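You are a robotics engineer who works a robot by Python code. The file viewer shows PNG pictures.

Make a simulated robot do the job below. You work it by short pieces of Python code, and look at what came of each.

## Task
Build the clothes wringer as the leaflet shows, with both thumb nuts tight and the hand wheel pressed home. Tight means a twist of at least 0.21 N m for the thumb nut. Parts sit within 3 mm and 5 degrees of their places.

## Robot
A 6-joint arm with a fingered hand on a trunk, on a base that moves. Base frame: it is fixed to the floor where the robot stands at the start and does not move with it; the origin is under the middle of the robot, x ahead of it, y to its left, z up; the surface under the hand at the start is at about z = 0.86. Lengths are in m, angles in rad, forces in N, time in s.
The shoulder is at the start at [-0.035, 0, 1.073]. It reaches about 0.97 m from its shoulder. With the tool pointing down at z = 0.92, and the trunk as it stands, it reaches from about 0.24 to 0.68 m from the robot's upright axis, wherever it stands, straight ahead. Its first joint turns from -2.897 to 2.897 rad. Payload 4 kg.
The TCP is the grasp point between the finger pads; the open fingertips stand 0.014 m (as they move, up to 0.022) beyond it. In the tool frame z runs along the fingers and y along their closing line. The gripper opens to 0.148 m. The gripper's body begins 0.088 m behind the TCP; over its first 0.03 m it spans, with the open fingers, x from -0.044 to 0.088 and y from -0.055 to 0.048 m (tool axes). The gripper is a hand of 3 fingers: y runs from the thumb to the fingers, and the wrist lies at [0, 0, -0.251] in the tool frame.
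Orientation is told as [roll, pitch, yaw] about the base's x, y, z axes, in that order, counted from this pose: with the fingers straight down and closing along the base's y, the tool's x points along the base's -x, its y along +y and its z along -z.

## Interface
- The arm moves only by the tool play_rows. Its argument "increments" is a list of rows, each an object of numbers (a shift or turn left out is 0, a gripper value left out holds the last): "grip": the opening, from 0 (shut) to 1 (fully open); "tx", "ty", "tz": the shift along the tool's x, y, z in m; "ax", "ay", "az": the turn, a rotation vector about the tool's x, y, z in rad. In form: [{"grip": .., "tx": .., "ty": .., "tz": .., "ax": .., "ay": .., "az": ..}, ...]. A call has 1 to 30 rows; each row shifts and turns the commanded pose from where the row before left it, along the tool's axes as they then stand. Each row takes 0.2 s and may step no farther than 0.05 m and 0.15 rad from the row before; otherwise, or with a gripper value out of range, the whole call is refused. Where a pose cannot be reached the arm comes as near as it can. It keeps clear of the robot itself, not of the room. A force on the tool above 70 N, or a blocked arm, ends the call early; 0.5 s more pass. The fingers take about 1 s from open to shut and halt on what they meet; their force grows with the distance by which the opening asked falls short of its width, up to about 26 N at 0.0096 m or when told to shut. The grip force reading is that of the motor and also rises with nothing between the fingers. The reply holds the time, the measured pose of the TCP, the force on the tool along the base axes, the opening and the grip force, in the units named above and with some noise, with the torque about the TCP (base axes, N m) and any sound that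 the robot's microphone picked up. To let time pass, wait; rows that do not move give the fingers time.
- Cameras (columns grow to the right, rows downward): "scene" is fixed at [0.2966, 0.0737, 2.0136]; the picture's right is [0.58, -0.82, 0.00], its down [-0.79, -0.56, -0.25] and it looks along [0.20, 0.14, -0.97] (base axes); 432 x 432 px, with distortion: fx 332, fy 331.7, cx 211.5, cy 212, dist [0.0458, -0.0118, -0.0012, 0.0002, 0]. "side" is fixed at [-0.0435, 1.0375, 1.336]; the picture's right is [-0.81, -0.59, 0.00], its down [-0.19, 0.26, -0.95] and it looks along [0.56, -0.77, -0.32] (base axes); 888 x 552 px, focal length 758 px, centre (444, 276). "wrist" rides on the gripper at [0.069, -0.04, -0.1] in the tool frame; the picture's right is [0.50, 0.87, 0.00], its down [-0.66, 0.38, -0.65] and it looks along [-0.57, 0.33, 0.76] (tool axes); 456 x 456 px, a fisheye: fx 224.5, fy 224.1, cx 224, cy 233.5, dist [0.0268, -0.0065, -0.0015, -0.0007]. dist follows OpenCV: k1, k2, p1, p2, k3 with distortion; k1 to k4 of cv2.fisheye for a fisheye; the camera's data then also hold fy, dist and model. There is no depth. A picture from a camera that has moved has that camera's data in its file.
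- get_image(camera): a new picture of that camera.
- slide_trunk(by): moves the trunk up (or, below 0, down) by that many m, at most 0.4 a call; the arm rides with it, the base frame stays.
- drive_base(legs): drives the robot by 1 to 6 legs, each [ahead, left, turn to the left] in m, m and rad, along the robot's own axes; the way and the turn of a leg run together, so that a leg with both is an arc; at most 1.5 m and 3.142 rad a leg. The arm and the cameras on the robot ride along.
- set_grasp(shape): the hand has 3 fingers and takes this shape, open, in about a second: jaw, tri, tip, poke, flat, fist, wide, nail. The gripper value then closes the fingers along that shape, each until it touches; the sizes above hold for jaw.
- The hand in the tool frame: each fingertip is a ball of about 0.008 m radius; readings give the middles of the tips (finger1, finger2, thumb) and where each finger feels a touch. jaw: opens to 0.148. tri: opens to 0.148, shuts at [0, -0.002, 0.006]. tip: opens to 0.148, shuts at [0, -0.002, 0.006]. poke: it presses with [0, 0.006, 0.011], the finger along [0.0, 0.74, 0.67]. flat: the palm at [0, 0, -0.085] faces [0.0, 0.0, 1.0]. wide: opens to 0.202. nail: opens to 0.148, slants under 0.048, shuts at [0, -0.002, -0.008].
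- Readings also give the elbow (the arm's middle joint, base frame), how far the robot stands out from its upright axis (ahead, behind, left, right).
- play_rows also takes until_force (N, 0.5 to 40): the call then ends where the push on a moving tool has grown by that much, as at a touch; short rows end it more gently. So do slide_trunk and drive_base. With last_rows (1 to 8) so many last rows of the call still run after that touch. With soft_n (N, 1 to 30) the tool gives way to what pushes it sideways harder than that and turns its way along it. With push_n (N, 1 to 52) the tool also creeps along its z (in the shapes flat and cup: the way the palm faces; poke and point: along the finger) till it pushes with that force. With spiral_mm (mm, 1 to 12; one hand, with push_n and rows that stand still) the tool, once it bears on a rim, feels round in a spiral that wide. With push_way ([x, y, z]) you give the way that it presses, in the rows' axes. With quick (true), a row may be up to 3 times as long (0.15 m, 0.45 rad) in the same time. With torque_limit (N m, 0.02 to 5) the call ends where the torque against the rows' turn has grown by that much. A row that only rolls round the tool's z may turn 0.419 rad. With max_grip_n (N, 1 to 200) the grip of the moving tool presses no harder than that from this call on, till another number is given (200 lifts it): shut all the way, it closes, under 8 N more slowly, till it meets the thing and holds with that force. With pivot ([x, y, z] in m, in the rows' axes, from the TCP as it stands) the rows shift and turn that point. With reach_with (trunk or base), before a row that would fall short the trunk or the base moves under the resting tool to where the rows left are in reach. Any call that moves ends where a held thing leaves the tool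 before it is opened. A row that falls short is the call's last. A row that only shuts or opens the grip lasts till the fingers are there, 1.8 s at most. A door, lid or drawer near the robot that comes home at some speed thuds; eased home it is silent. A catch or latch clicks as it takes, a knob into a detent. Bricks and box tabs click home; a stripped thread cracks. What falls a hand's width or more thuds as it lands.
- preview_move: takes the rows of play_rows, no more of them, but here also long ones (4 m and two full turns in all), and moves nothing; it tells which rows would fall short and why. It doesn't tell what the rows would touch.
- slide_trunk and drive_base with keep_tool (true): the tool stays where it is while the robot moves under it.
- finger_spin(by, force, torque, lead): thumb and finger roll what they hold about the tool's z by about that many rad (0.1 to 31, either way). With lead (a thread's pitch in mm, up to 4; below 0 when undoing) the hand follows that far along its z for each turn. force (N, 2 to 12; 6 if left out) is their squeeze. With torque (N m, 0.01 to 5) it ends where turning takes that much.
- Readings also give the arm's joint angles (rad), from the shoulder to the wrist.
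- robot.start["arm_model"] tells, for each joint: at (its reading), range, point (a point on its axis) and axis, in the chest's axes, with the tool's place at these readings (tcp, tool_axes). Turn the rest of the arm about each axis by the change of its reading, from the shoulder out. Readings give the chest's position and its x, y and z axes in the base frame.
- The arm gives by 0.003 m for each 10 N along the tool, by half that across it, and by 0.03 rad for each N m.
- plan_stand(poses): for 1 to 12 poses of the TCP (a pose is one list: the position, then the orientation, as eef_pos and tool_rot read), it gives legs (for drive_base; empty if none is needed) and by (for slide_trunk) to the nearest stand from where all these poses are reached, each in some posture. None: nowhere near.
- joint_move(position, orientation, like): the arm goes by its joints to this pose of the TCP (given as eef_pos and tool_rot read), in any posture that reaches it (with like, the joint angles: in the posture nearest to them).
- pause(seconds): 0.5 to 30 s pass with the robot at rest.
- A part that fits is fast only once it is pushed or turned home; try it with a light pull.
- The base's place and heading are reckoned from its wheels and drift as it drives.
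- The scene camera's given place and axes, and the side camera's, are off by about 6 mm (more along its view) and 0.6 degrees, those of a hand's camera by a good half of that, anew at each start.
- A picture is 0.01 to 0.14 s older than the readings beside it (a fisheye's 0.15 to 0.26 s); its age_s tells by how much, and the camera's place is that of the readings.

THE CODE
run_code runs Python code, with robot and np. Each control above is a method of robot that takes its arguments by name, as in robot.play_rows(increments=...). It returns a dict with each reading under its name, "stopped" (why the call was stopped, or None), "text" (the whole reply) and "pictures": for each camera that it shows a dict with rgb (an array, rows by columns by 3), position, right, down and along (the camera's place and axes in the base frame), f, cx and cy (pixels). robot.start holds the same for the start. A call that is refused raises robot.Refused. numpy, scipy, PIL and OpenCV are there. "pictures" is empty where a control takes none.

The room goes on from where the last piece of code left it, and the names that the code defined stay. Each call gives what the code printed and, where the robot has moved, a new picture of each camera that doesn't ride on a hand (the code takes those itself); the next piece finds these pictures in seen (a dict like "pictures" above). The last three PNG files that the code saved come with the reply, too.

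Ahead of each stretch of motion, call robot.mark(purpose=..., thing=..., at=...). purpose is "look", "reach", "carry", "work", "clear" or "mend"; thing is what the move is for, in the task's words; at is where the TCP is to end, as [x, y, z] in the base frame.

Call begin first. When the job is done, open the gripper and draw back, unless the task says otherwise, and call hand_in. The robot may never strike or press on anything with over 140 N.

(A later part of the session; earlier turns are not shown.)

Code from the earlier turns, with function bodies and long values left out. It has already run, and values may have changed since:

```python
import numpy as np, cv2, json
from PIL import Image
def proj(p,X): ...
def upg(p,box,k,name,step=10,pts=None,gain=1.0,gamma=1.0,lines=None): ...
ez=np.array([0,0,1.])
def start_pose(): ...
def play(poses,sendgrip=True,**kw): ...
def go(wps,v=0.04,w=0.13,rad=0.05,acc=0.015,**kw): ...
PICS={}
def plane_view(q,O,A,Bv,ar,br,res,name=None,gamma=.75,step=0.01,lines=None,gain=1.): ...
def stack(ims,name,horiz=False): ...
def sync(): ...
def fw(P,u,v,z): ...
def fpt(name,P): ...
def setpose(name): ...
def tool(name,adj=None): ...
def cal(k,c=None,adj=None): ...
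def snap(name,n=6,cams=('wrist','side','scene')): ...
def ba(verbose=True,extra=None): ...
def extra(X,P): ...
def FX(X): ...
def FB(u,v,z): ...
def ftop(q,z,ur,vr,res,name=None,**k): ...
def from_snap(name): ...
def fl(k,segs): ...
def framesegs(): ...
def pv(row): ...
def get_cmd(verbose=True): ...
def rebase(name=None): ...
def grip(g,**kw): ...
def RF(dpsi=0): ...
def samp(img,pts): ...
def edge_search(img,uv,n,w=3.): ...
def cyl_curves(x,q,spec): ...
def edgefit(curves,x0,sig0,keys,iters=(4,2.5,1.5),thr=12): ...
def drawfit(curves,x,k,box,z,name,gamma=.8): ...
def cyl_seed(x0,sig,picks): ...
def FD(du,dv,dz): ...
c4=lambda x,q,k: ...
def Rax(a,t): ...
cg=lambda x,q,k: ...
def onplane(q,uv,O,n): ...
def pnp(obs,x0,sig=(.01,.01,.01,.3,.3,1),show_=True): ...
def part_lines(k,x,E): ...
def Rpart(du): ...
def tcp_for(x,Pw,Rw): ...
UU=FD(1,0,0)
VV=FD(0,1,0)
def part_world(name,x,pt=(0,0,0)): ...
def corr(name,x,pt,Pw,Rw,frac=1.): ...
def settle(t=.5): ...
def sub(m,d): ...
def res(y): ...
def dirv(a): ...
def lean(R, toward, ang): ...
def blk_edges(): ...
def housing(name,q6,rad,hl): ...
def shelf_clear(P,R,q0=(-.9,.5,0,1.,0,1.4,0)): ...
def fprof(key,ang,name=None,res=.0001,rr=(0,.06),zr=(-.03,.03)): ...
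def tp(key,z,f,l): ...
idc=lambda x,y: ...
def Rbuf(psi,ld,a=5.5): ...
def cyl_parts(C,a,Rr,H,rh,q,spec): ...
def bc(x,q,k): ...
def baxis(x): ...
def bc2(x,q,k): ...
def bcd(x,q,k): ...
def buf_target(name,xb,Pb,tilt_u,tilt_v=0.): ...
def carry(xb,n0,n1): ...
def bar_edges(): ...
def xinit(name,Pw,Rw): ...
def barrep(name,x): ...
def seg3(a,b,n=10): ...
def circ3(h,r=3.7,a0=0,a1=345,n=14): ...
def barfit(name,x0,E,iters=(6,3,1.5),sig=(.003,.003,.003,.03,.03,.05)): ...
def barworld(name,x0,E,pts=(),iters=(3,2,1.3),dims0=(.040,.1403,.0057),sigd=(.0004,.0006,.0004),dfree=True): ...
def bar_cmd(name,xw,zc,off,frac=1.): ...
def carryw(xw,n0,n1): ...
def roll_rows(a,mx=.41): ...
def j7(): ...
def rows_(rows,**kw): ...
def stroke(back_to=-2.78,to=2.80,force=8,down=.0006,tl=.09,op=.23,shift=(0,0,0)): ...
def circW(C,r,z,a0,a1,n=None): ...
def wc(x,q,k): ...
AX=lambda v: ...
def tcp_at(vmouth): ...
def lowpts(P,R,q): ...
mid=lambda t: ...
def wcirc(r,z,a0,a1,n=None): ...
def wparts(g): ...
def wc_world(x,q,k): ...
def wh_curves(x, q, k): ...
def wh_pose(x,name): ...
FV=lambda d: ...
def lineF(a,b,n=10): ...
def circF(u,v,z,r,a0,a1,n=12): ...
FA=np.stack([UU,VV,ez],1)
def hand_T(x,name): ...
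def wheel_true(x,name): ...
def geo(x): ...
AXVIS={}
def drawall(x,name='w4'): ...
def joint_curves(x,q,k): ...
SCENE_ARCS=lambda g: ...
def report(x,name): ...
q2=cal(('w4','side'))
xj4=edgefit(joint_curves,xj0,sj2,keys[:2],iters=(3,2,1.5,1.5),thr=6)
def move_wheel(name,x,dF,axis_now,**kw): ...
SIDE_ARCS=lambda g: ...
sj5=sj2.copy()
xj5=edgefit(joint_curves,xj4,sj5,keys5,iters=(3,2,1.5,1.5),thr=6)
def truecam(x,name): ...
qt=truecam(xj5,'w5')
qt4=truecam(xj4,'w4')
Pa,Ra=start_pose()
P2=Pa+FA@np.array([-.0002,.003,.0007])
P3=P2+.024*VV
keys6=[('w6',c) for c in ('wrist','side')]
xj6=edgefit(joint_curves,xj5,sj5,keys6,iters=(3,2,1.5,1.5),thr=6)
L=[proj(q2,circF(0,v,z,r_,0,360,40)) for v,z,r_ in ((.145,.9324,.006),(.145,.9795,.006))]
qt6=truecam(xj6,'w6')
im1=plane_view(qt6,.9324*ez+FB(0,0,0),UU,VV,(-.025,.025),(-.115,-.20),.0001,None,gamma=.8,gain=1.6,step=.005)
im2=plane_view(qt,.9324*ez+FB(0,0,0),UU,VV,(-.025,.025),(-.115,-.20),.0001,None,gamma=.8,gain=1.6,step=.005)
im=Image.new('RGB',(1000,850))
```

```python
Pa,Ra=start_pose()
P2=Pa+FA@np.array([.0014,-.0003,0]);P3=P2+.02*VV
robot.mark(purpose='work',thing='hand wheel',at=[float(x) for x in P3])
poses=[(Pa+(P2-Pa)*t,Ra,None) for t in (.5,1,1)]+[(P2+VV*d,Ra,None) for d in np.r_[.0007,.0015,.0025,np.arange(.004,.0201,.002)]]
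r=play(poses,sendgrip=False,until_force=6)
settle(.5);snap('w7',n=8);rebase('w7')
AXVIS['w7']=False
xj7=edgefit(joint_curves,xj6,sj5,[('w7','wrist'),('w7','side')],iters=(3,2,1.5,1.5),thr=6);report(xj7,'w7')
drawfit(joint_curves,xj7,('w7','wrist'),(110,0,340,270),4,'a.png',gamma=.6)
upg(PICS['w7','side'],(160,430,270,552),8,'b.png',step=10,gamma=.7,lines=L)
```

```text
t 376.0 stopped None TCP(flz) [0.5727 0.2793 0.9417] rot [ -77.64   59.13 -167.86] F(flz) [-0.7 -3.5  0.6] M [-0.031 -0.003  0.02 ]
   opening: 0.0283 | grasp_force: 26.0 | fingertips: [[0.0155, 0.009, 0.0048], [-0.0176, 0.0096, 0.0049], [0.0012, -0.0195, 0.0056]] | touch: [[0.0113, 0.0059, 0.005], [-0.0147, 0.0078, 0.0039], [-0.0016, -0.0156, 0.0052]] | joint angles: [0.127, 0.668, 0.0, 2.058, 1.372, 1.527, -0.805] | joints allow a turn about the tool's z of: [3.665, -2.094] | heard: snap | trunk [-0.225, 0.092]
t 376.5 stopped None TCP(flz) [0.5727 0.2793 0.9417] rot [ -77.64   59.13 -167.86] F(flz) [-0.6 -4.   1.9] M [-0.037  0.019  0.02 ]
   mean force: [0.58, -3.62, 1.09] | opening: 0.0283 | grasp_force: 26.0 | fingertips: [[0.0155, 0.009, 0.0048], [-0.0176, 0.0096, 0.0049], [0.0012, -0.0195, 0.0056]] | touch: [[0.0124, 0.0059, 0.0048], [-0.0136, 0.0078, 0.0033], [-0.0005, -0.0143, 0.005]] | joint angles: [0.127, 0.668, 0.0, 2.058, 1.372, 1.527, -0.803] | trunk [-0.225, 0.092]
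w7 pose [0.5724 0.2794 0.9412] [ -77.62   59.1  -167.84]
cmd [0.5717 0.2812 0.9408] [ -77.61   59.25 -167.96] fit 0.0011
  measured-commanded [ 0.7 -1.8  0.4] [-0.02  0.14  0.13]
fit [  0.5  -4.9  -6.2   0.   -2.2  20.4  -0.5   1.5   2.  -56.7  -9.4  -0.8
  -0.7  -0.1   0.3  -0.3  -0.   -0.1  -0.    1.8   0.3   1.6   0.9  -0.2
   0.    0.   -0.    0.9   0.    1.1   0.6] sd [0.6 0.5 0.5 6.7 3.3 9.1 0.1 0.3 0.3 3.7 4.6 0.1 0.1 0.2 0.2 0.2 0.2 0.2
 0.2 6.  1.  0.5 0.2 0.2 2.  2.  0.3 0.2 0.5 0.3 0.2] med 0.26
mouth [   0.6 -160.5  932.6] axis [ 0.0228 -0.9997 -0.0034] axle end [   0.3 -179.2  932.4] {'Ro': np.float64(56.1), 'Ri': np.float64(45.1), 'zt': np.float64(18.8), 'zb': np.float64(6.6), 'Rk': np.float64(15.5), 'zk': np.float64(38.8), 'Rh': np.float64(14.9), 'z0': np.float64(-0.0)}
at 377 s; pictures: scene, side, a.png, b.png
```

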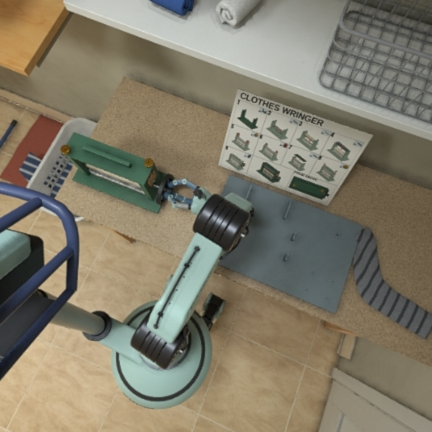

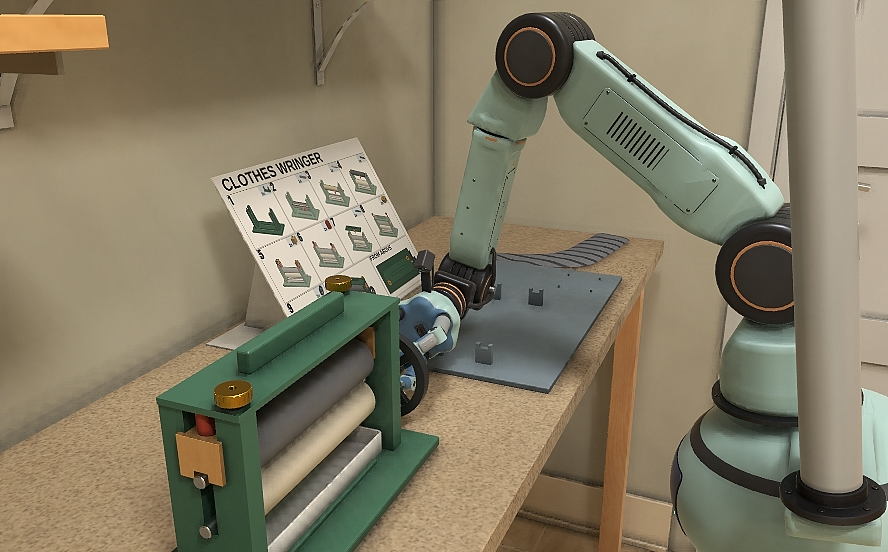

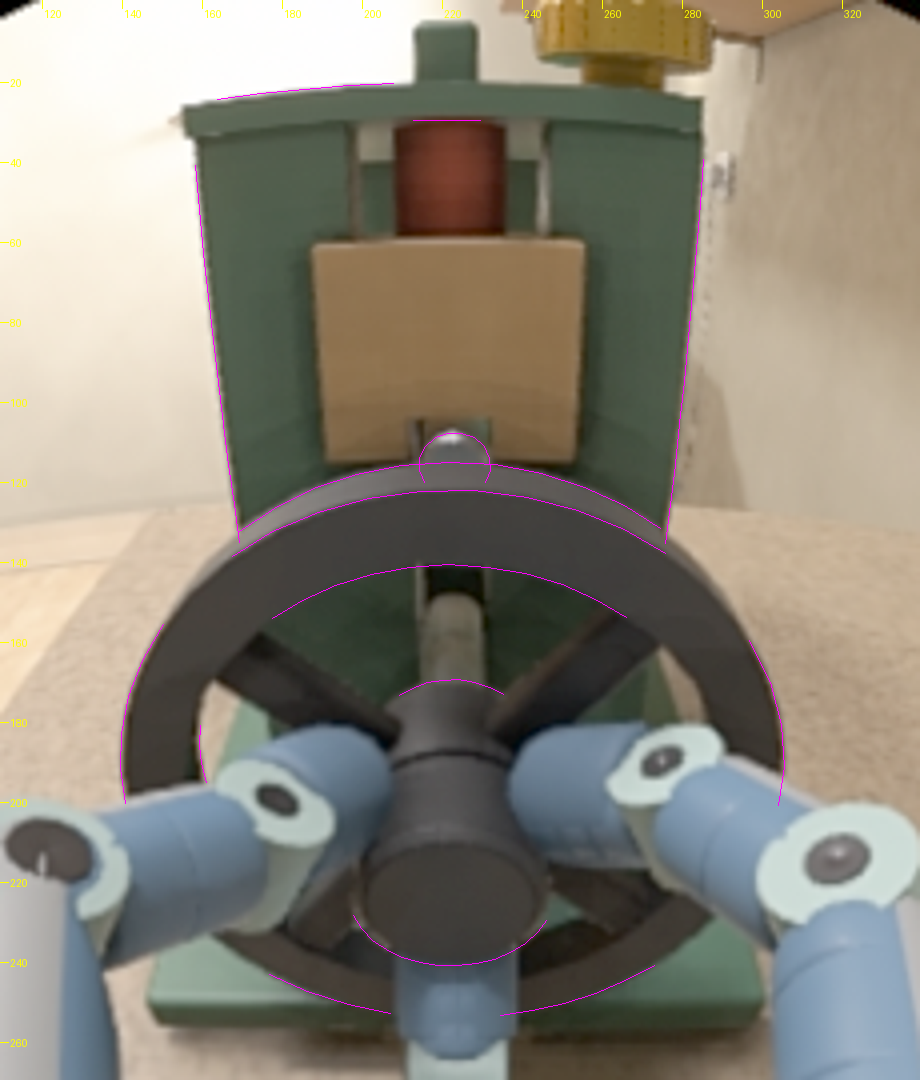

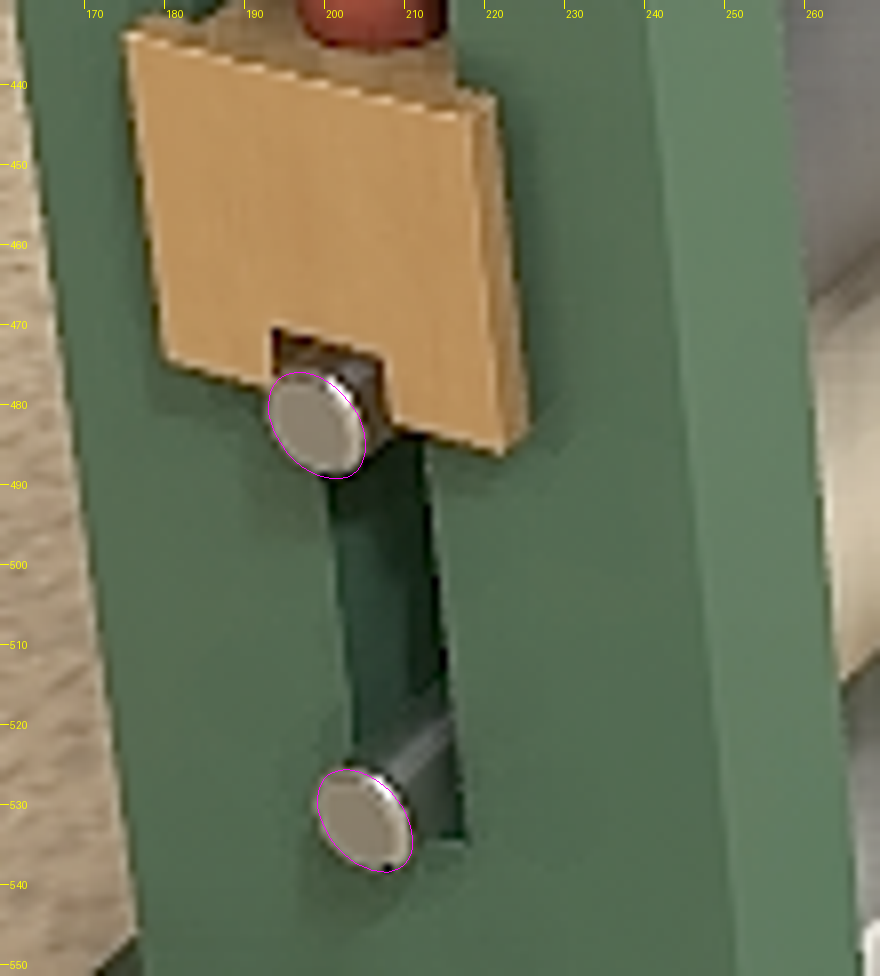

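```python
Pa,Ra=start_pose()
robot.mark(purpose='work',thing='hand wheel',at=[float(x) for x in Pa+.003*VV])
poses=[(Pa+VV*d,Ra,None) for d in np.arange(.001,.0081,.001)]
r=play(poses,sendgrip=False,until_force=11)
settle(.5);snap('w8',n=8);rebase('w8')
AXVIS['w8']=False
xj8=edgefit(joint_curves,xj7,sj5,[('w8','wrist'),('w8','side')],iters=(3,2,1.5,1.5),thr=6);report(xj8,'w8')
drawfit(joint_curves,xj8,('w8','wrist'),(110,0,340,270),4,'a.png',gamma=.6)
upg(PICS['w8','side'],(160,430,270,552),8,'b.png',step=10,gamma=.7,lines=L+fl(('w8','side'),[s for s in framesegs() if s[0][1]>.13]))
```

```text
t 378.9 stopped stopped in row 8: the force on the tool changed by as much as was asked; the commanded pose now lies on the row's line, as far along as the tool got TCP(flz) [0.5712 0.2819 0.9407] rot [ -77.64   59.13 -167.86] F(flz) [ 1.  -5.7 -0.6] M [-0.022 -0.005  0.06 ]
   opening: 0.0287 | grasp_force: 25.8 | fingertips: [[0.0162, 0.0088, 0.0036], [-0.0176, 0.0096, 0.0049], [-0.0001, -0.0191, 0.0042]] | touch: [[0.0115, 0.0066, 0.0051], [-0.0142, 0.0078, 0.003], [-0.0011, -0.0151, 0.0047]] | joint angles: [0.12, 0.668, 0.0, 2.061, 1.377, 1.525, -0.805] | joints allow a turn about the tool's z of: [3.665, -2.094] | stopped in row 8: the force on the tool changed by as much as was asked; the commanded pose now lies on the row's line, as far along as the tool got | trunk [-0.225, 0.092]
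t 379.5 stopped None TCP(flz) [0.5713 0.2819 0.9407] rot [ -77.64   59.13 -167.86] F(flz) [ 0.3 -5.3 -1. ] M [0.041 0.001 0.04 ]
   mean force: [0.83, -5.11, -0.49] | opening: 0.0285 | grasp_force: 26.6 | fingertips: [[0.0162, 0.0088, 0.0036], [-0.0176, 0.0096, 0.0049], [-0.0001, -0.0191, 0.0042]] | touch: [[0.0123, 0.0068, 0.0053], [-0.0142, 0.0081, 0.0037], [-0.0013, -0.0146, 0.0047]] | joint angles: [0.12, 0.668, 0.0, 2.061, 1.377, 1.525, -0.805] | trunk [-0.225, 0.092]
w8 pose [0.5714 0.2819 0.9409] [ -77.57   59.07 -167.75]
cmd [0.5718 0.2844 0.941 ] [ -77.61   59.24 -167.97] fit 0.0008
  measured-commanded [-0.5 -2.4 -0.1] [-0.06  0.17  0.18]
fit [  2.1  -4.7  -5.8   2.1  -1.8  29.9  -0.4   1.2   2.3 -59.8  -6.2  -0.8
  -0.7  -0.2   0.3  -0.2  -0.1  -0.2   0.    1.8   0.3   1.4   1.   -0.2
   0.    0.   -0.1   0.7   0.    0.2   0.6] sd [ 0.7  0.5  0.5  6.5  3.4 10.7  0.1  0.2  0.3  3.9  4.6  0.1  0.1  0.2
  0.2  0.2  0.2  0.2  0.2  6.   1.   0.5  0.2  0.2  2.   2.   0.3  0.3
  0.5  0.4  0.2] med 0.28
mouth [   0.9 -158.1  932.4] axis [ 0.0363 -0.9993 -0.0018] axle end [   0.3 -179.2  932.4] {'Ro': np.float64(56.1), 'Ri': np.float64(45.1), 'zt': np.float64(18.8), 'zb': np.float64(6.6), 'Rk': np.float64(15.5), 'zk': np.float64(38.7), 'Rh': np.float64(14.8), 'z0': np.float64(0.0)}
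at 379 s; pictures: scene, side, a.png, b.png
```

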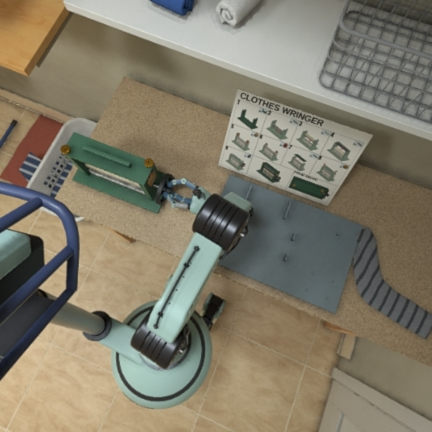

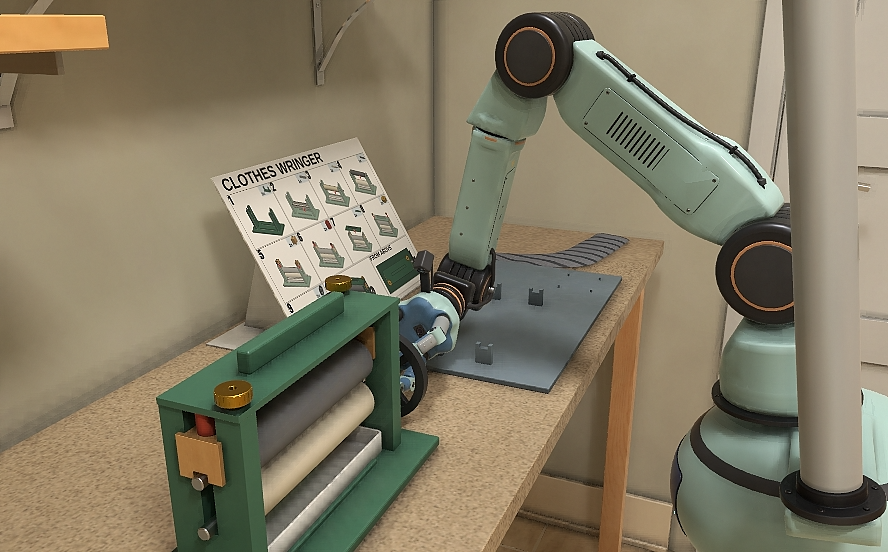

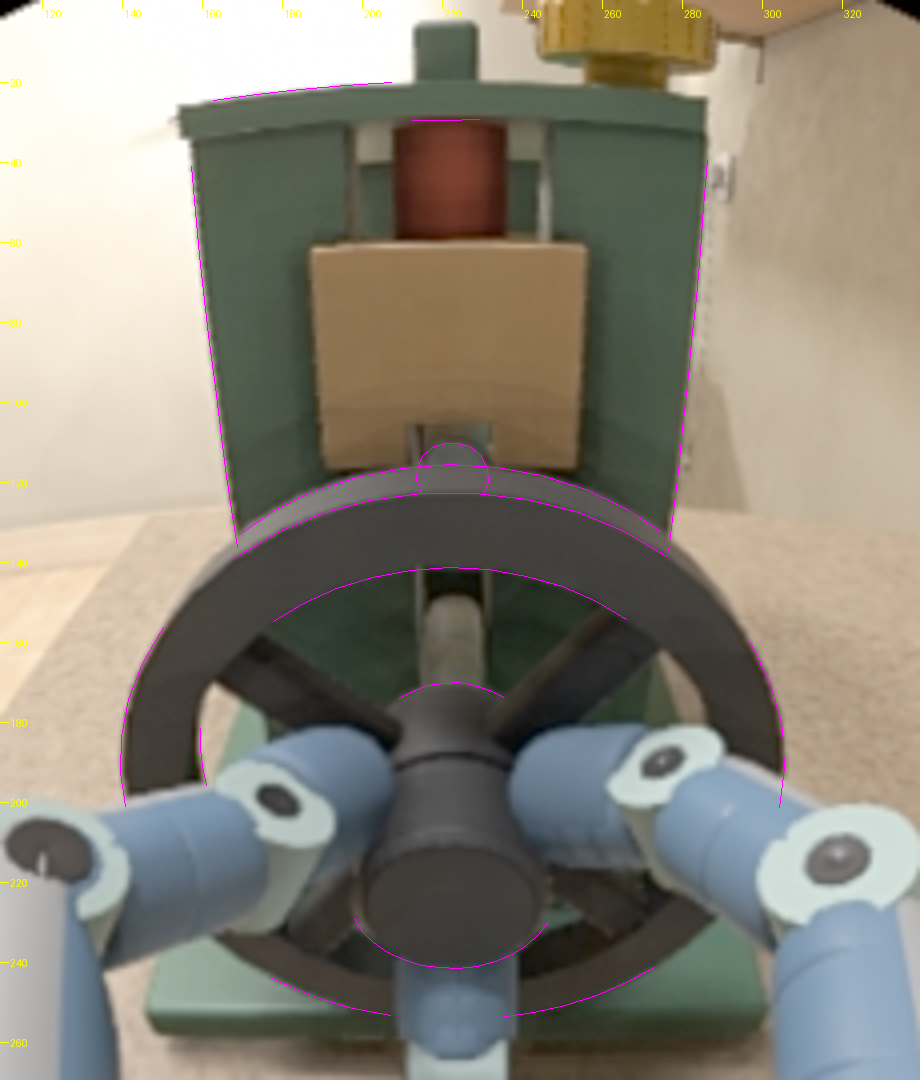

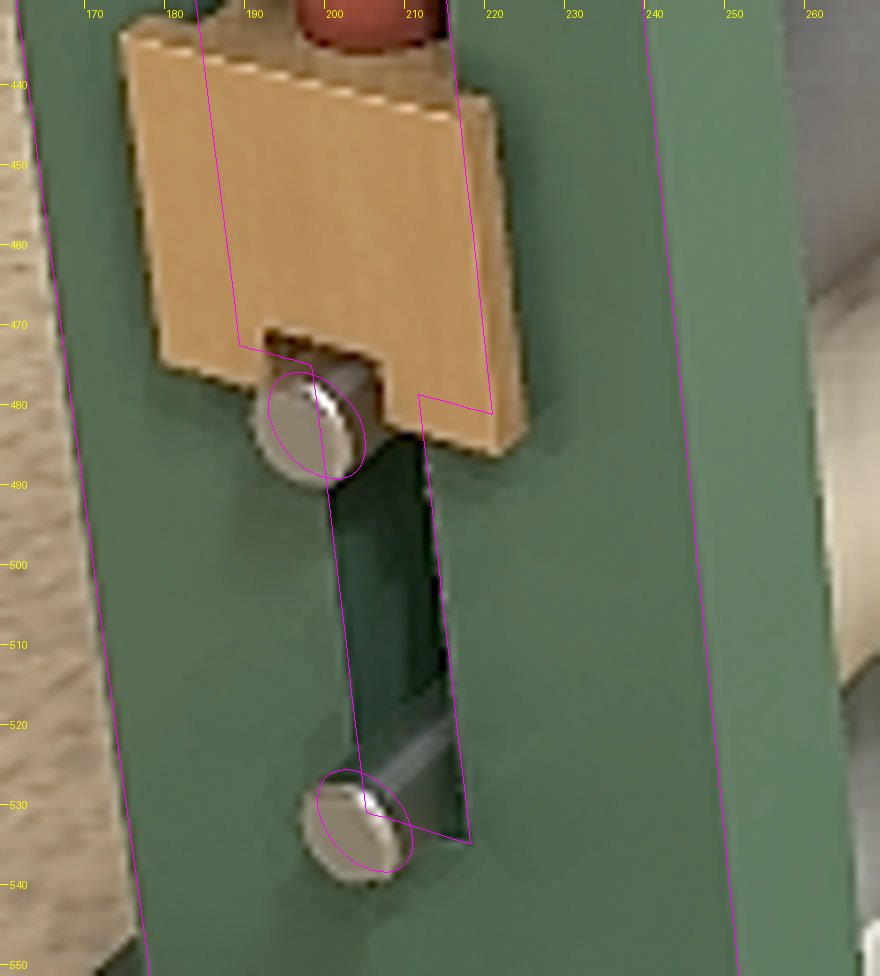

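```python
def axle_fit(name):
    def cv_(x,q,k): 
        return [circF(x[0]*0,.145+x[0],.9324+x[2],.006,-20,200),circF(0,.145+x[1],.9795+x[3],.006,-100,70)]
    def cv2_(x,q,k):
        return [circF(0,.145+x[0],.9324,.006,-150,60),circF(0,.145+x[1],.9795,.006,-130,20)]
    x=edgefit(cv2_,[.001,.001],[.005,.005],[(name,'side')],iters=(2.5,1.5,1.5),thr=8)
    return x,cv2_
for n in ('w4','w7','w8'): x_,cvf=axle_fit(n)
Pa,Ra=start_pose()
robot.mark(purpose='work',thing='hand wheel',at=[float(x) for x in Pa-.004*VV])
poses=[(Pa-VV*d,Ra,None) for d in (.001,.002,.003,.004,.0045)]
r=play(poses,sendgrip=False)
settle(.5);snap('w9',n=8);rebase('w9')
x_,cvf=axle_fit('w9')
drawfit(cvf,x_,('w9','side'),(160,430,270,552),8,'a.png',gamma=.7)
AXVIS['w9']=False
xj9=edgefit(joint_curves,xj7,sj5,[('w9','wrist'),('w9','side')],iters=(3,2,1.5,1.5),thr=6);report(xj9,'w9')
```

```text
fit [ 0.1 -0.2] sd [0.2 0.2] med 0.6
fit [ 0.1 -0.2] sd [0.2 0.2] med 0.51
fit [2.4 2. ] sd [0.2 0.2] med 0.46
t 381.0 stopped None TCP(flz) [0.5702 0.2837 0.9417] rot [ -77.52   58.9  -167.86] F(flz) [ 1.1  5.2 -2.1] M [ 0.039 -0.009  0.01 ]
   opening: 0.0282 | grasp_force: 26.0 | fingertips: [[0.0161, 0.0089, 0.0049], [-0.0176, 0.0096, 0.0049], [-0.0001, -0.0191, 0.0042]] | touch: [[0.0122, 0.0076, 0.0052], [-0.0142, 0.0083, 0.0039], [-0.0009, -0.0149, 0.0044]] | joint angles: [0.124, 0.667, 0.0, 2.061, 1.375, 1.527, -0.805] | joints allow a turn about the tool's z of: [3.665, -2.094] | trunk [-0.225, 0.092]
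t 381.5 stopped None TCP(flz) [0.5702 0.2837 0.9417] rot [ -77.52   58.9  -167.74] F(flz) [ 0.3  4.3 -2.6] M [0.022 0.005 0.01 ]
   mean force: [-0.06, 4.93, -2.52] | opening: 0.0282 | grasp_force: 26.5 | fingertips: [[0.0161, 0.0089, 0.0049], [-0.0176, 0.0096, 0.0049], [-0.0001, -0.0191, 0.0042]] | touch: [[0.0116, 0.0066, 0.0044], [-0.0141, 0.0078, 0.0038], [-0.0011, -0.0149, 0.0052]] | joint angles: [0.124, 0.667, 0.0, 2.061, 1.375, 1.527, -0.805] | trunk [-0.225, 0.092]
w9 pose [0.5709 0.2827 0.9411] [ -77.44   58.96 -167.63]
cmd [0.5721 0.2799 0.9409] [ -77.61   59.24 -167.97] fit 0.0009
  measured-commanded [-1.2  2.8  0.2] [-0.14  0.25  0.19]
fit [2.4 1.9] sd [0.2 0.2] med 0.36
fit [  2.5  -5.9  -6.    3.2  -3.4  28.9  -0.3   1.2   1.8 -59.3  -6.   -0.8
  -0.8  -0.1   0.3  -0.3  -0.1  -0.2   0.    1.8   0.3   1.4   1.   -0.2
   0.    0.   -0.1   0.2   0.    0.4   0.6] sd [ 0.7  0.5  0.5  6.5  3.3 10.5  0.1  0.2  0.3  4.   4.9  0.1  0.1  0.2
  0.2  0.2  0.2  0.2  0.2  6.   1.   0.5  0.2  0.2  2.   2.   0.3  0.3
  0.5  0.4  0.2] med 0.28
mouth [   0.8 -158.   932.5] axis [ 0.0356 -0.9994 -0.0019] axle end [   0.3 -179.2  932.4] {'Ro': np.float64(56.1), 'Ri': np.float64(45.0), 'zt': np.float64(18.8), 'zb': np.float64(6.6), 'Rk': np.float64(15.4), 'zk': np.float64(38.7), 'Rh': np.float64(14.8), 'z0': np.float64(0.0)}
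at 381 s; pictures: scene, side, a.png
```

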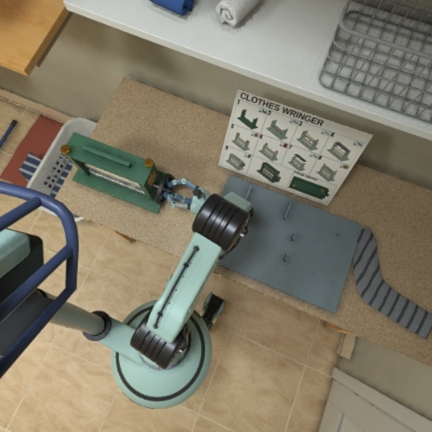

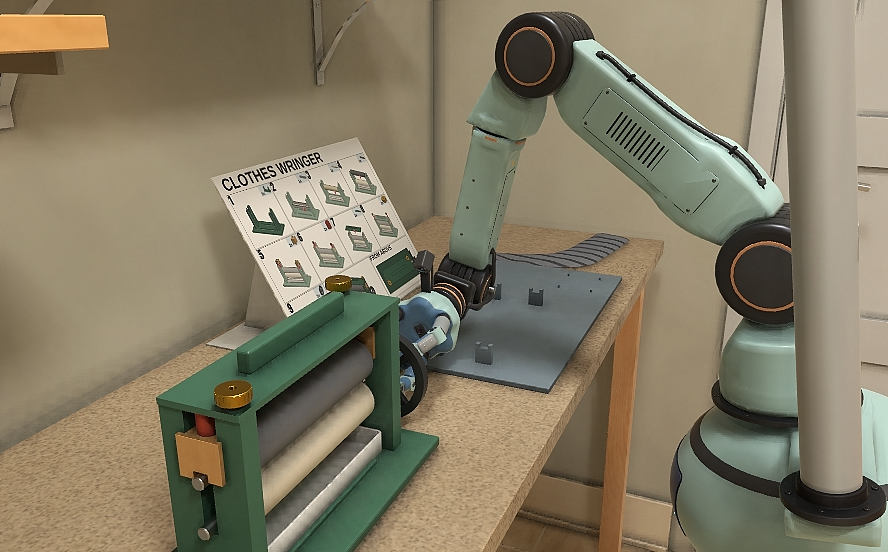

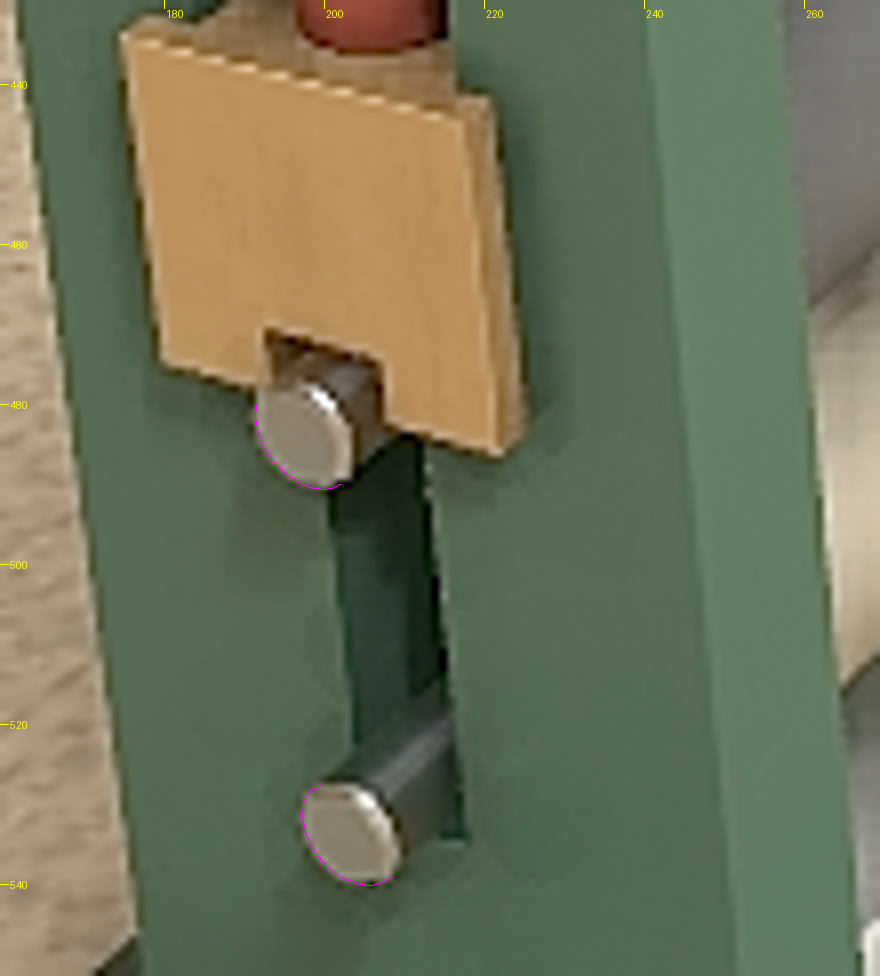

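```python
Pa,Ra=start_pose()
robot.mark(purpose='mend',thing='cream roller',at=[float(x) for x in Pa-.003*VV])
poses=[(Pa-VV*d-ez*.0002*i,Ra,None) for i,d in enumerate((.0009,.0018,.0027,.0035))]
r=play(poses,sendgrip=False,until_force=8)
settle(.5);snap('w10',n=8);rebase('w10')
x_,cvf=axle_fit('w10')
drawfit(cvf,x_,('w10','side'),(160,430,270,552),8,'a.png',gamma=.7)
AXVIS['w10']=False
xj10=edgefit(joint_curves,xj7,sj5,[('w10','wrist'),('w10','side')],iters=(3,2,1.5,1.5),thr=6);report(xj10,'w10')
```

```text
t 382.8 stopped None TCP(flz) [0.5728 0.275  0.9423] rot [ -77.64   59.07 -167.91] F(flz) [-2.   1.3 -0.2] M [-0.039  0.009  0.03 ]
   opening: 0.0282 | grasp_force: 26.1 | fingertips: [[0.0161, 0.0089, 0.0049], [-0.0176, 0.0096, 0.0049], [0.0002, -0.02, 0.0045]] | touch: [[0.012, 0.0059, 0.0052], [-0.0134, 0.0081, 0.004], [-0.0009, -0.0158, 0.0047]] | joint angles: [0.136, 0.67, 0.0, 2.054, 1.363, 1.532, -0.801] | joints allow a turn about the tool's z of: [3.665, -2.094] | heard: pop | trunk [-0.225, 0.092]
t 383.3 stopped None TCP(flz) [0.5729 0.275  0.9423] rot [ -77.64   59.07 -167.91] F(flz) [-1.4  1.3  0. ] M [0.004 0.02  0.02 ]
   mean force: [-2.05, 0.75, 0.0] | opening: 0.0282 | grasp_force: 26.1 | fingertips: [[0.0161, 0.0089, 0.0049], [-0.0176, 0.0096, 0.0049], [0.0002, -0.02, 0.0045]] | touch: [[0.0116, 0.0059, 0.005], [-0.014, 0.0078, 0.004], [-0.0008, -0.0156, 0.0048]] | joint angles: [0.136, 0.67, 0.0, 2.054, 1.363, 1.532, -0.801] | trunk [-0.225, 0.092]
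w10 pose [0.572  0.2755 0.9408] [ -77.59   59.   -167.83]
cmd [0.5719 0.2765 0.9404] [ -77.6    59.25 -167.96] fit 0.0006
  measured-commanded [ 0.1 -1.   0.3] [-0.06  0.24  0.12]
fit [2.4 1.9] sd [0.2 0.2] med 0.46
fit [  1.9  -4.2  -5.7   0.5  -4.2  24.4  -0.5   1.6   1.9 -74.9   2.1  -0.8
  -0.8  -0.    0.3  -0.2  -0.1  -0.2  -0.    1.8   0.3   1.5   1.   -0.1
   0.    0.   -0.1   0.9   0.    0.5   0.6] sd [0.6 0.5 0.5 6.3 3.3 8.4 0.1 0.3 0.3 4.3 5.4 0.1 0.1 0.2 0.2 0.2 0.2 0.2
 0.2 6.  1.  0.5 0.2 0.2 2.  2.  0.3 0.2 0.5 0.4 0.2] med 0.27
mouth [   1.  -163.7  932.3] axis [ 0.0387 -0.9991  0.0145] axle end [   0.3 -179.2  932.4] {'Ro': np.float64(56.1), 'Ri': np.float64(45.0), 'zt': np.float64(18.9), 'zb': np.float64(6.5), 'Rk': np.float64(15.5), 'zk': np.float64(38.7), 'Rh': np.float64(14.8), 'z0': np.float64(-0.0)}
at 383 s; pictures: scene, side, a.png
```

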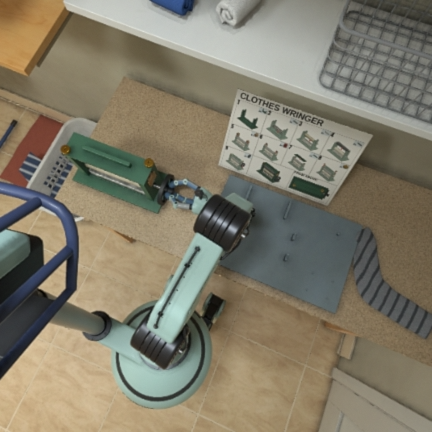

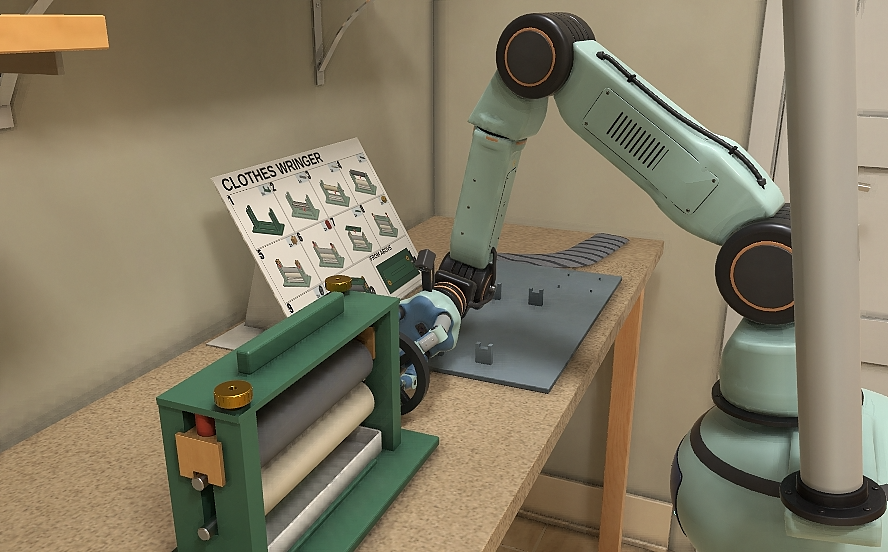

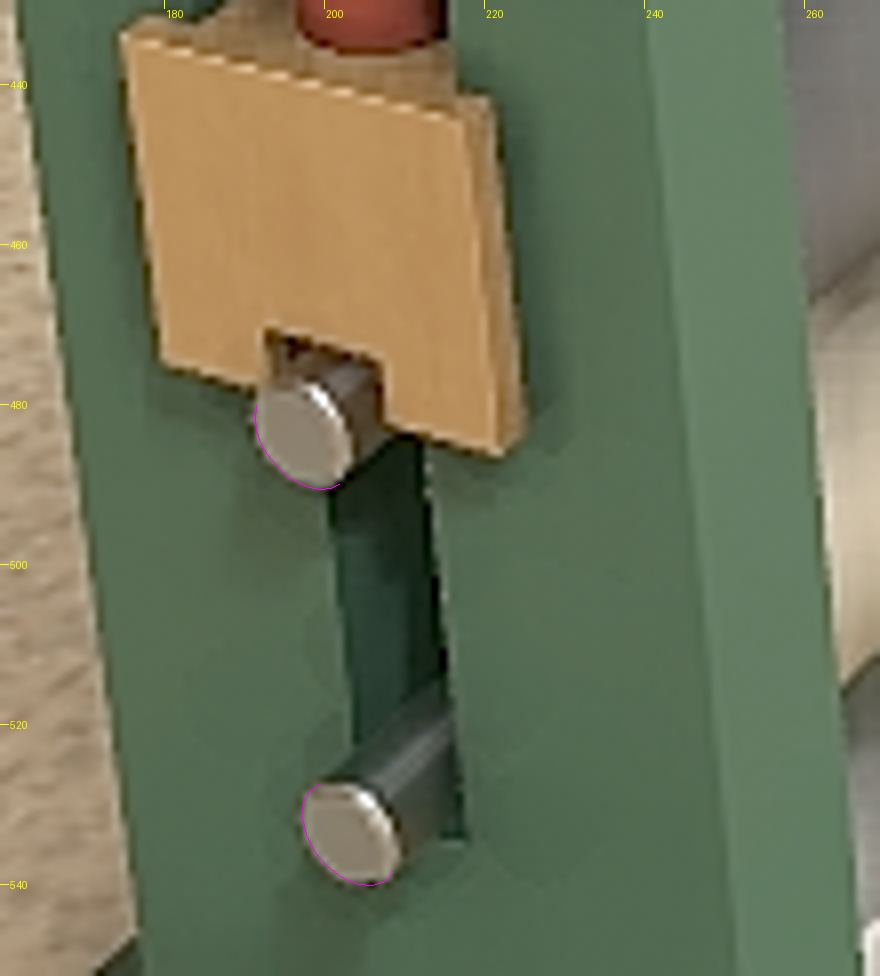

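```python
Pa,Ra=start_pose()
Pt=Pa+FA@np.array([-.0003,.007,.0003])
robot.mark(purpose='mend',thing='hand wheel',at=[float(x) for x in Pt])
poses=[(Pa+(Pt-Pa)*t,Ra,None) for t in (.17,.37,.57,.75,.9,1.)]
r=play(poses,sendgrip=False,until_force=8)
settle(.5);snap('w11',n=8);rebase('w11')
x_,cvf=axle_fit('w11')
AXVIS['w11']=False
xj11=edgefit(joint_curves,xj7,sj5,[('w11','wrist'),('w11','side')],iters=(3,2,1.5,1.5),thr=6);report(xj11,'w11')
drawfit(joint_curves,xj11,('w11','wrist'),(110,0,340,270),4,'a.png',gamma=.6)
drawfit(joint_curves,xj11,('w11','side'),(340,280,470,490),5,'b.png',gamma=.6)
```

```text
t 385.0 stopped None TCP(flz) [0.5715 0.2822 0.9411] rot [ -77.64   59.19 -168.09] F(flz) [-0.4 -1.1  1. ] M [ 0.024  0.015 -0.05 ]
   opening: 0.0282 | grasp_force: 25.9 | fingertips: [[0.0161, 0.0089, 0.0049], [-0.0176, 0.0096, 0.0049], [0.0002, -0.02, 0.0045]] | touch: [[0.0124, 0.0063, 0.0057], [-0.014, 0.0077, 0.0044], [-0.0002, -0.0148, 0.0052]] | joint angles: [0.12, 0.67, 0.0, 2.063, 1.379, 1.525, -0.806] | joints allow a turn about the tool's z of: [3.665, -2.094] | trunk [-0.225, 0.092]
t 385.5 stopped None TCP(flz) [0.5715 0.2822 0.9411] rot [ -77.64   59.19 -168.09] F(flz) [ 1.1 -0.8  0.5] M [ 0.085  0.012 -0.03 ]
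   mean force: [1.14, -1.03, 0.44] | opening: 0.0281 | grasp_force: 26.1 | fingertips: [[0.0161, 0.0089, 0.0049], [-0.0176, 0.0096, 0.0049], [0.0002, -0.02, 0.0045]] | touch: [[0.0119, 0.0055, 0.0057], [-0.014, 0.008, 0.0043], [-0.0013, -0.015, 0.0047]] | joint angles: [0.12, 0.67, 0.0, 2.063, 1.379, 1.525, -0.808] | trunk [-0.225, 0.092]
w11 pose [0.5712 0.282  0.9409] [ -77.61   59.14 -167.95]
cmd [0.5714 0.2834 0.9408] [ -77.61   59.25 -167.98] fit 0.0007
  measured-commanded [-0.2 -1.4  0.1] [-0.02  0.11  0.03]
fit [2.4 1.9] sd [0.2 0.2] med 0.45
fit [  1.4  -4.3  -6.2   0.8  -2.6  21.6  -0.4   1.5   2.  -61.4 -10.6  -0.8
  -0.7  -0.1   0.3  -0.3  -0.   -0.2   0.    1.8   0.3   1.5   0.9  -0.2
   0.    0.   -0.1   1.    0.    0.6   0.5] sd [0.6 0.5 0.5 6.5 3.2 8.8 0.1 0.2 0.3 3.9 4.8 0.1 0.1 0.2 0.2 0.2 0.2 0.2
 0.2 6.  1.  0.5 0.2 0.2 2.  2.  0.3 0.2 0.5 0.4 0.2] med 0.23
mouth [   0.5 -157.3  932.3] axis [ 0.0208 -0.9998  0.0005] axle end [   0.3 -179.2  932.4] {'Ro': np.float64(56.1), 'Ri': np.float64(45.1), 'zt': np.float64(18.8), 'zb': np.float64(6.6), 'Rk': np.float64(15.5), 'zk': np.float64(38.8), 'Rh': np.float64(14.8), 'z0': np.float64(0.0)}
at 385 s; pictures: scene, side, a.png, b.png
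```

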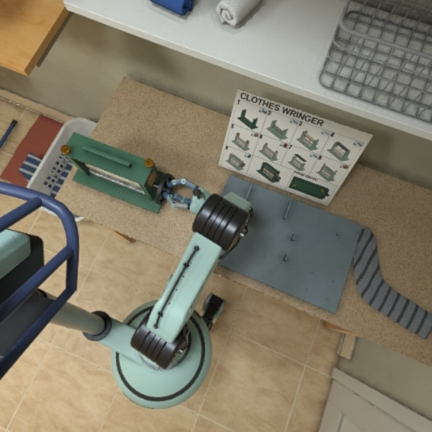

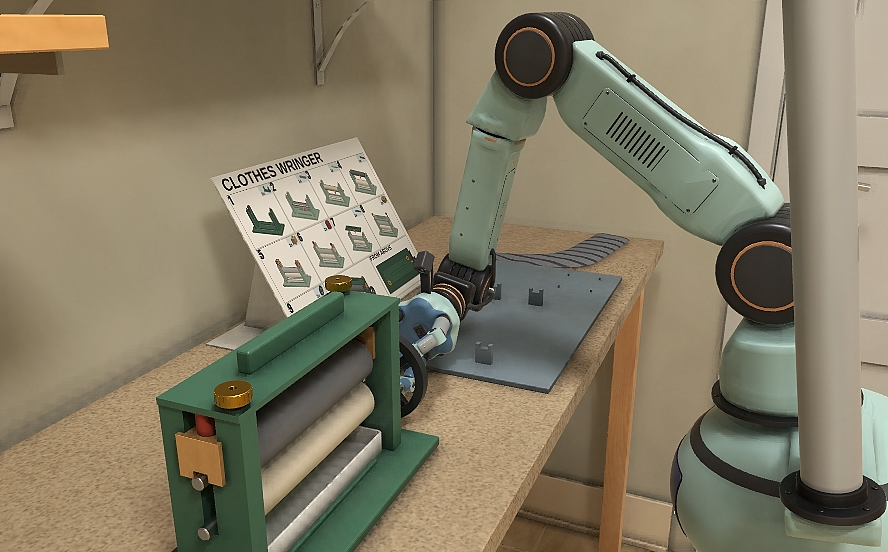

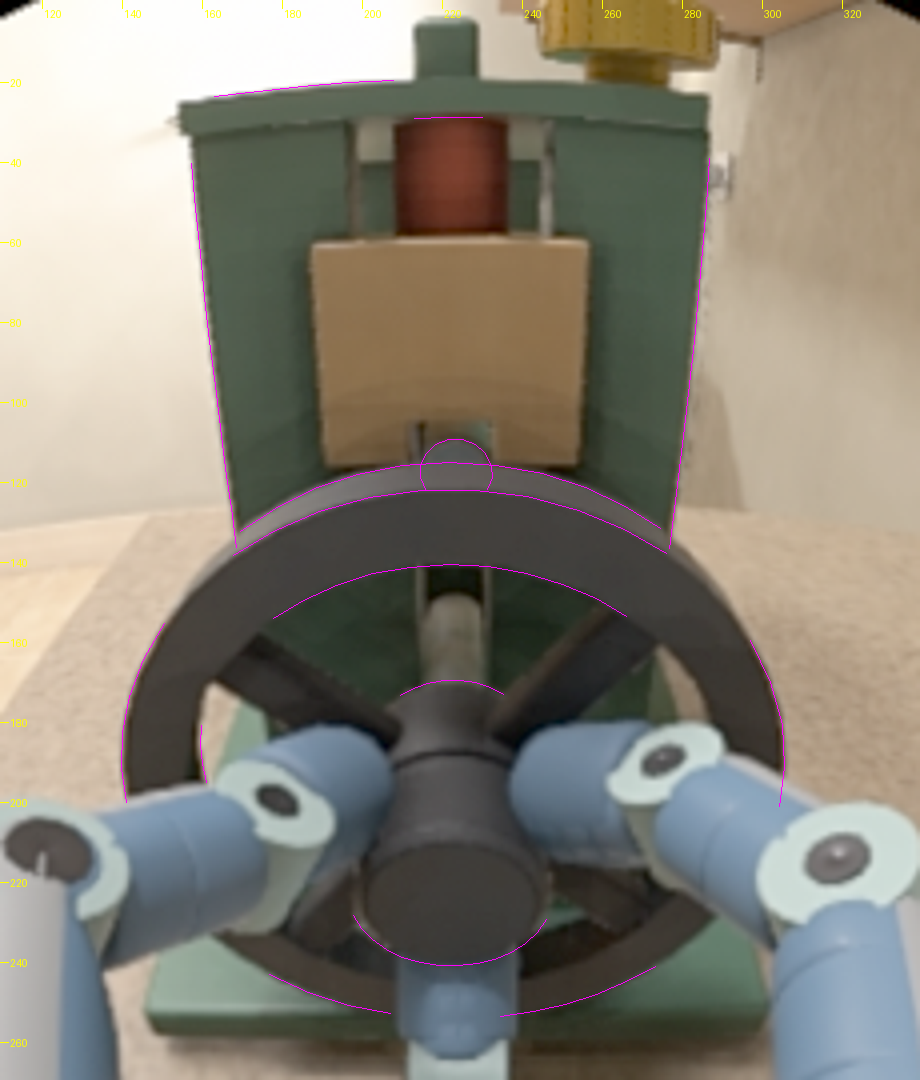

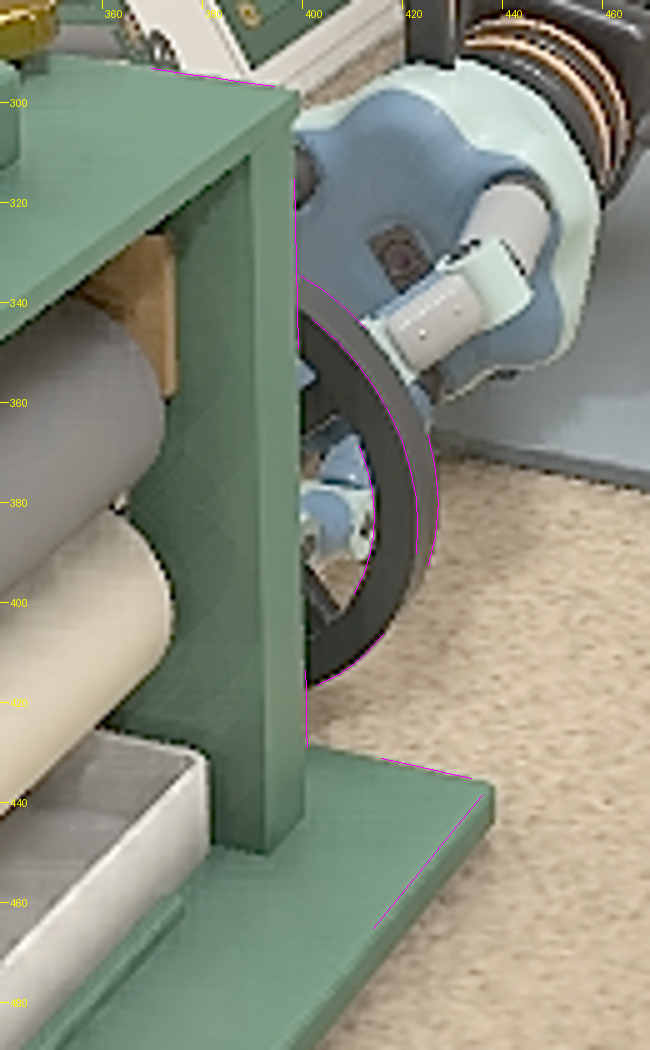

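```python
Pa,Ra=start_pose()
robot.mark(purpose='mend',thing='hand wheel',at=[float(x) for x in Pa+.002*VV])
poses=[(Pa+VV*d,Ra,None) for d in (.0006,.0012,.0018,.0022)]
r=play(poses,sendgrip=False,until_force=6)
settle(.5);snap('w12',n=8);rebase('w12')
x_,cvf=axle_fit('w12')
AXVIS['w12']=False
xj12=edgefit(joint_curves,xj7,sj5,[('w12','wrist'),('w12','side')],iters=(3,2,1.5,1.5),thr=6);report(xj12,'w12')
```

```text
t 387.2 stopped stopped in row 4: the force on the tool changed by as much as was asked; the commanded pose now lies on the row's line, as far along as the tool got TCP(flz) [0.5709 0.2825 0.9413] rot [ -77.64   59.19 -168.09] F(flz) [ 1.  -3.5  1.3] M [ 0.098 -0.022  0.02 ]
   opening: 0.0281 | grasp_force: 25.9 | fingertips: [[0.0161, 0.0089, 0.0049], [-0.0176, 0.0096, 0.0049], [-0.0006, -0.0191, 0.0051]] | touch: [[0.0121, 0.0071, 0.0042], [-0.0138, 0.008, 0.0029], [-0.001, -0.0147, 0.005]] | joint angles: [0.122, 0.668, 0.0, 2.061, 1.377, 1.527, -0.806] | joints allow a turn about the tool's z of: [3.665, -2.094] | heard: snap | stopped in row 4: the force on the tool changed by as much as was asked; the commanded pose now lies on the row's line, as far along as the tool got | trunk [-0.225, 0.092]
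t 387.7 stopped None TCP(flz) [0.5709 0.2825 0.9413] rot [ -77.75   59.19 -168.09] F(flz) [-0.3 -3.3  1.2] M [ 0.049 -0.011  0.   ]
   mean force: [0.69, -2.68, 0.58] | opening: 0.0284 | grasp_force: 25.7 | fingertips: [[0.0161, 0.0089, 0.0049], [-0.0176, 0.0096, 0.0049], [-0.0001, -0.0202, 0.0043]] | touch: [[0.0114, 0.0072, 0.0049], [-0.0139, 0.0085, 0.003], [-0.0013, -0.0147, 0.0051]] | joint angles: [0.122, 0.668, 0.0, 2.061, 1.377, 1.527, -0.806] | trunk [-0.225, 0.092]
w12 pose [0.5714 0.2823 0.9412] [ -77.76   59.14 -168.08]
cmd [0.5718 0.2836 0.941 ] [ -77.6    59.24 -167.95] fit 0.0008
  measured-commanded [-0.4 -1.3  0.2] [0.06 0.12 0.01]
fit [2.4 2. ] sd [0.2 0.2] med 0.44
fit [  1.8  -5.5  -5.9  -0.2  -5.5  24.3  -0.4   1.3   1.9 -63.1  -5.1  -0.8
  -0.7  -0.1   0.3  -0.2  -0.   -0.2   0.    1.8   0.3   1.5   1.1  -0.
   0.    0.   -0.    0.8   0.    0.6   0.9] sd [0.6 0.5 0.5 6.4 3.2 9.  0.1 0.2 0.3 3.8 4.8 0.1 0.1 0.2 0.2 0.2 0.2 0.2
 0.2 6.  1.  0.5 0.2 0.2 2.  2.  0.3 0.2 0.5 0.4 0.3] med 0.32
mouth [   0.8 -158.1  932.8] axis [ 0.0291 -0.9996  0.0018] axle end [   0.3 -179.2  932.4] {'Ro': np.float64(56.1), 'Ri': np.float64(45.1), 'zt': np.float64(18.8), 'zb': np.float64(6.6), 'Rk': np.float64(15.6), 'zk': np.float64(38.8), 'Rh': np.float64(14.8), 'z0': np.float64(0.0)}
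at 388 s; pictures: scene, side
```

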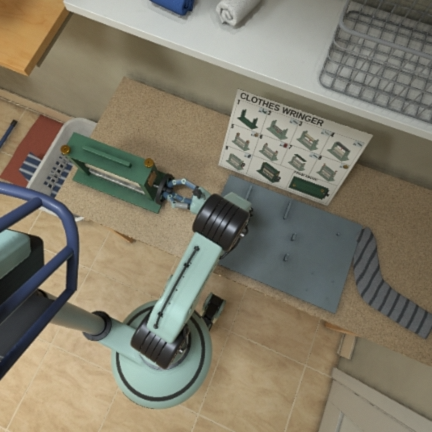

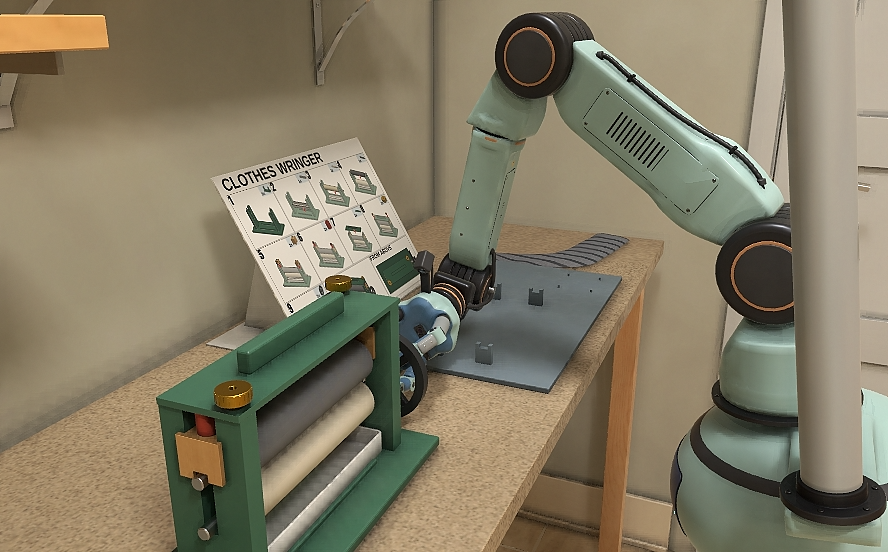

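```python
for n in ('g4','b8','d6','f7','h10','k8'):
    print(n,end=' ');axle_fit(n)
for n in ('c3','c4','c5','g2','g3','g4','b3','b4','b5','b6','b7','b8','d2','d3','d4','d5','d6'):
    print(n,FX(cal((n,'wrist'))['position']).round(3))
ims=[]
for n in ('c5','g4'):
    ims.append(ftop((n,'wrist'),.9324 if n=='c5' else .9795,(-.05,.05),(-.2,.16),.0003))
im=Image.new('RGB',(1200,680));im.paste(ims[0],(0,0));im.paste(ims[1],(0,340));im.save('a.png')
```

```text
g4 fit [ 0.2 -0.9] sd [0.2 0.2] med 0.4
b8 fit [ 0.3 -0.4] sd [0.2 0.2] med 0.42
d6 fit [ 0.3 -0.3] sd [0.2 0.2] med 0.5
f7 fit [ 0.3 -0.3] sd [0.2 0.2] med 0.53
h10 fit [ 0.3 -0.3] sd [0.2 0.2] med 0.53
k8 fit [ 0.1 -0.2] sd [0.2 0.2] med 0.52
c3 [-0.027  0.067  1.203]
c4 [-0.032  0.067  1.095]
c5 [-0.03   0.068  1.034]
g2 [-0.004 -0.441  0.996]
g3 [-0.03   0.072  1.168]
g4 [-0.03   0.077  1.079]
b3 [-0.058 -0.194  1.182]
b4 [-0.051 -0.199  1.178]
b5 [-0.051 -0.199  1.178]
b6 [-0.053 -0.202  1.166]
b7 [-0.053 -0.201  1.158]
b8 [-0.053 -0.2    1.198]
d2 [ 0.059 -0.62   0.992]
d3 [-0.09   0.121  1.178]
d4 [-0.087  0.129  1.173]
d5 [-0.086  0.129  1.151]
d6 [-0.091  0.129  1.19 ]
at 388 s; pictures: a.png
```

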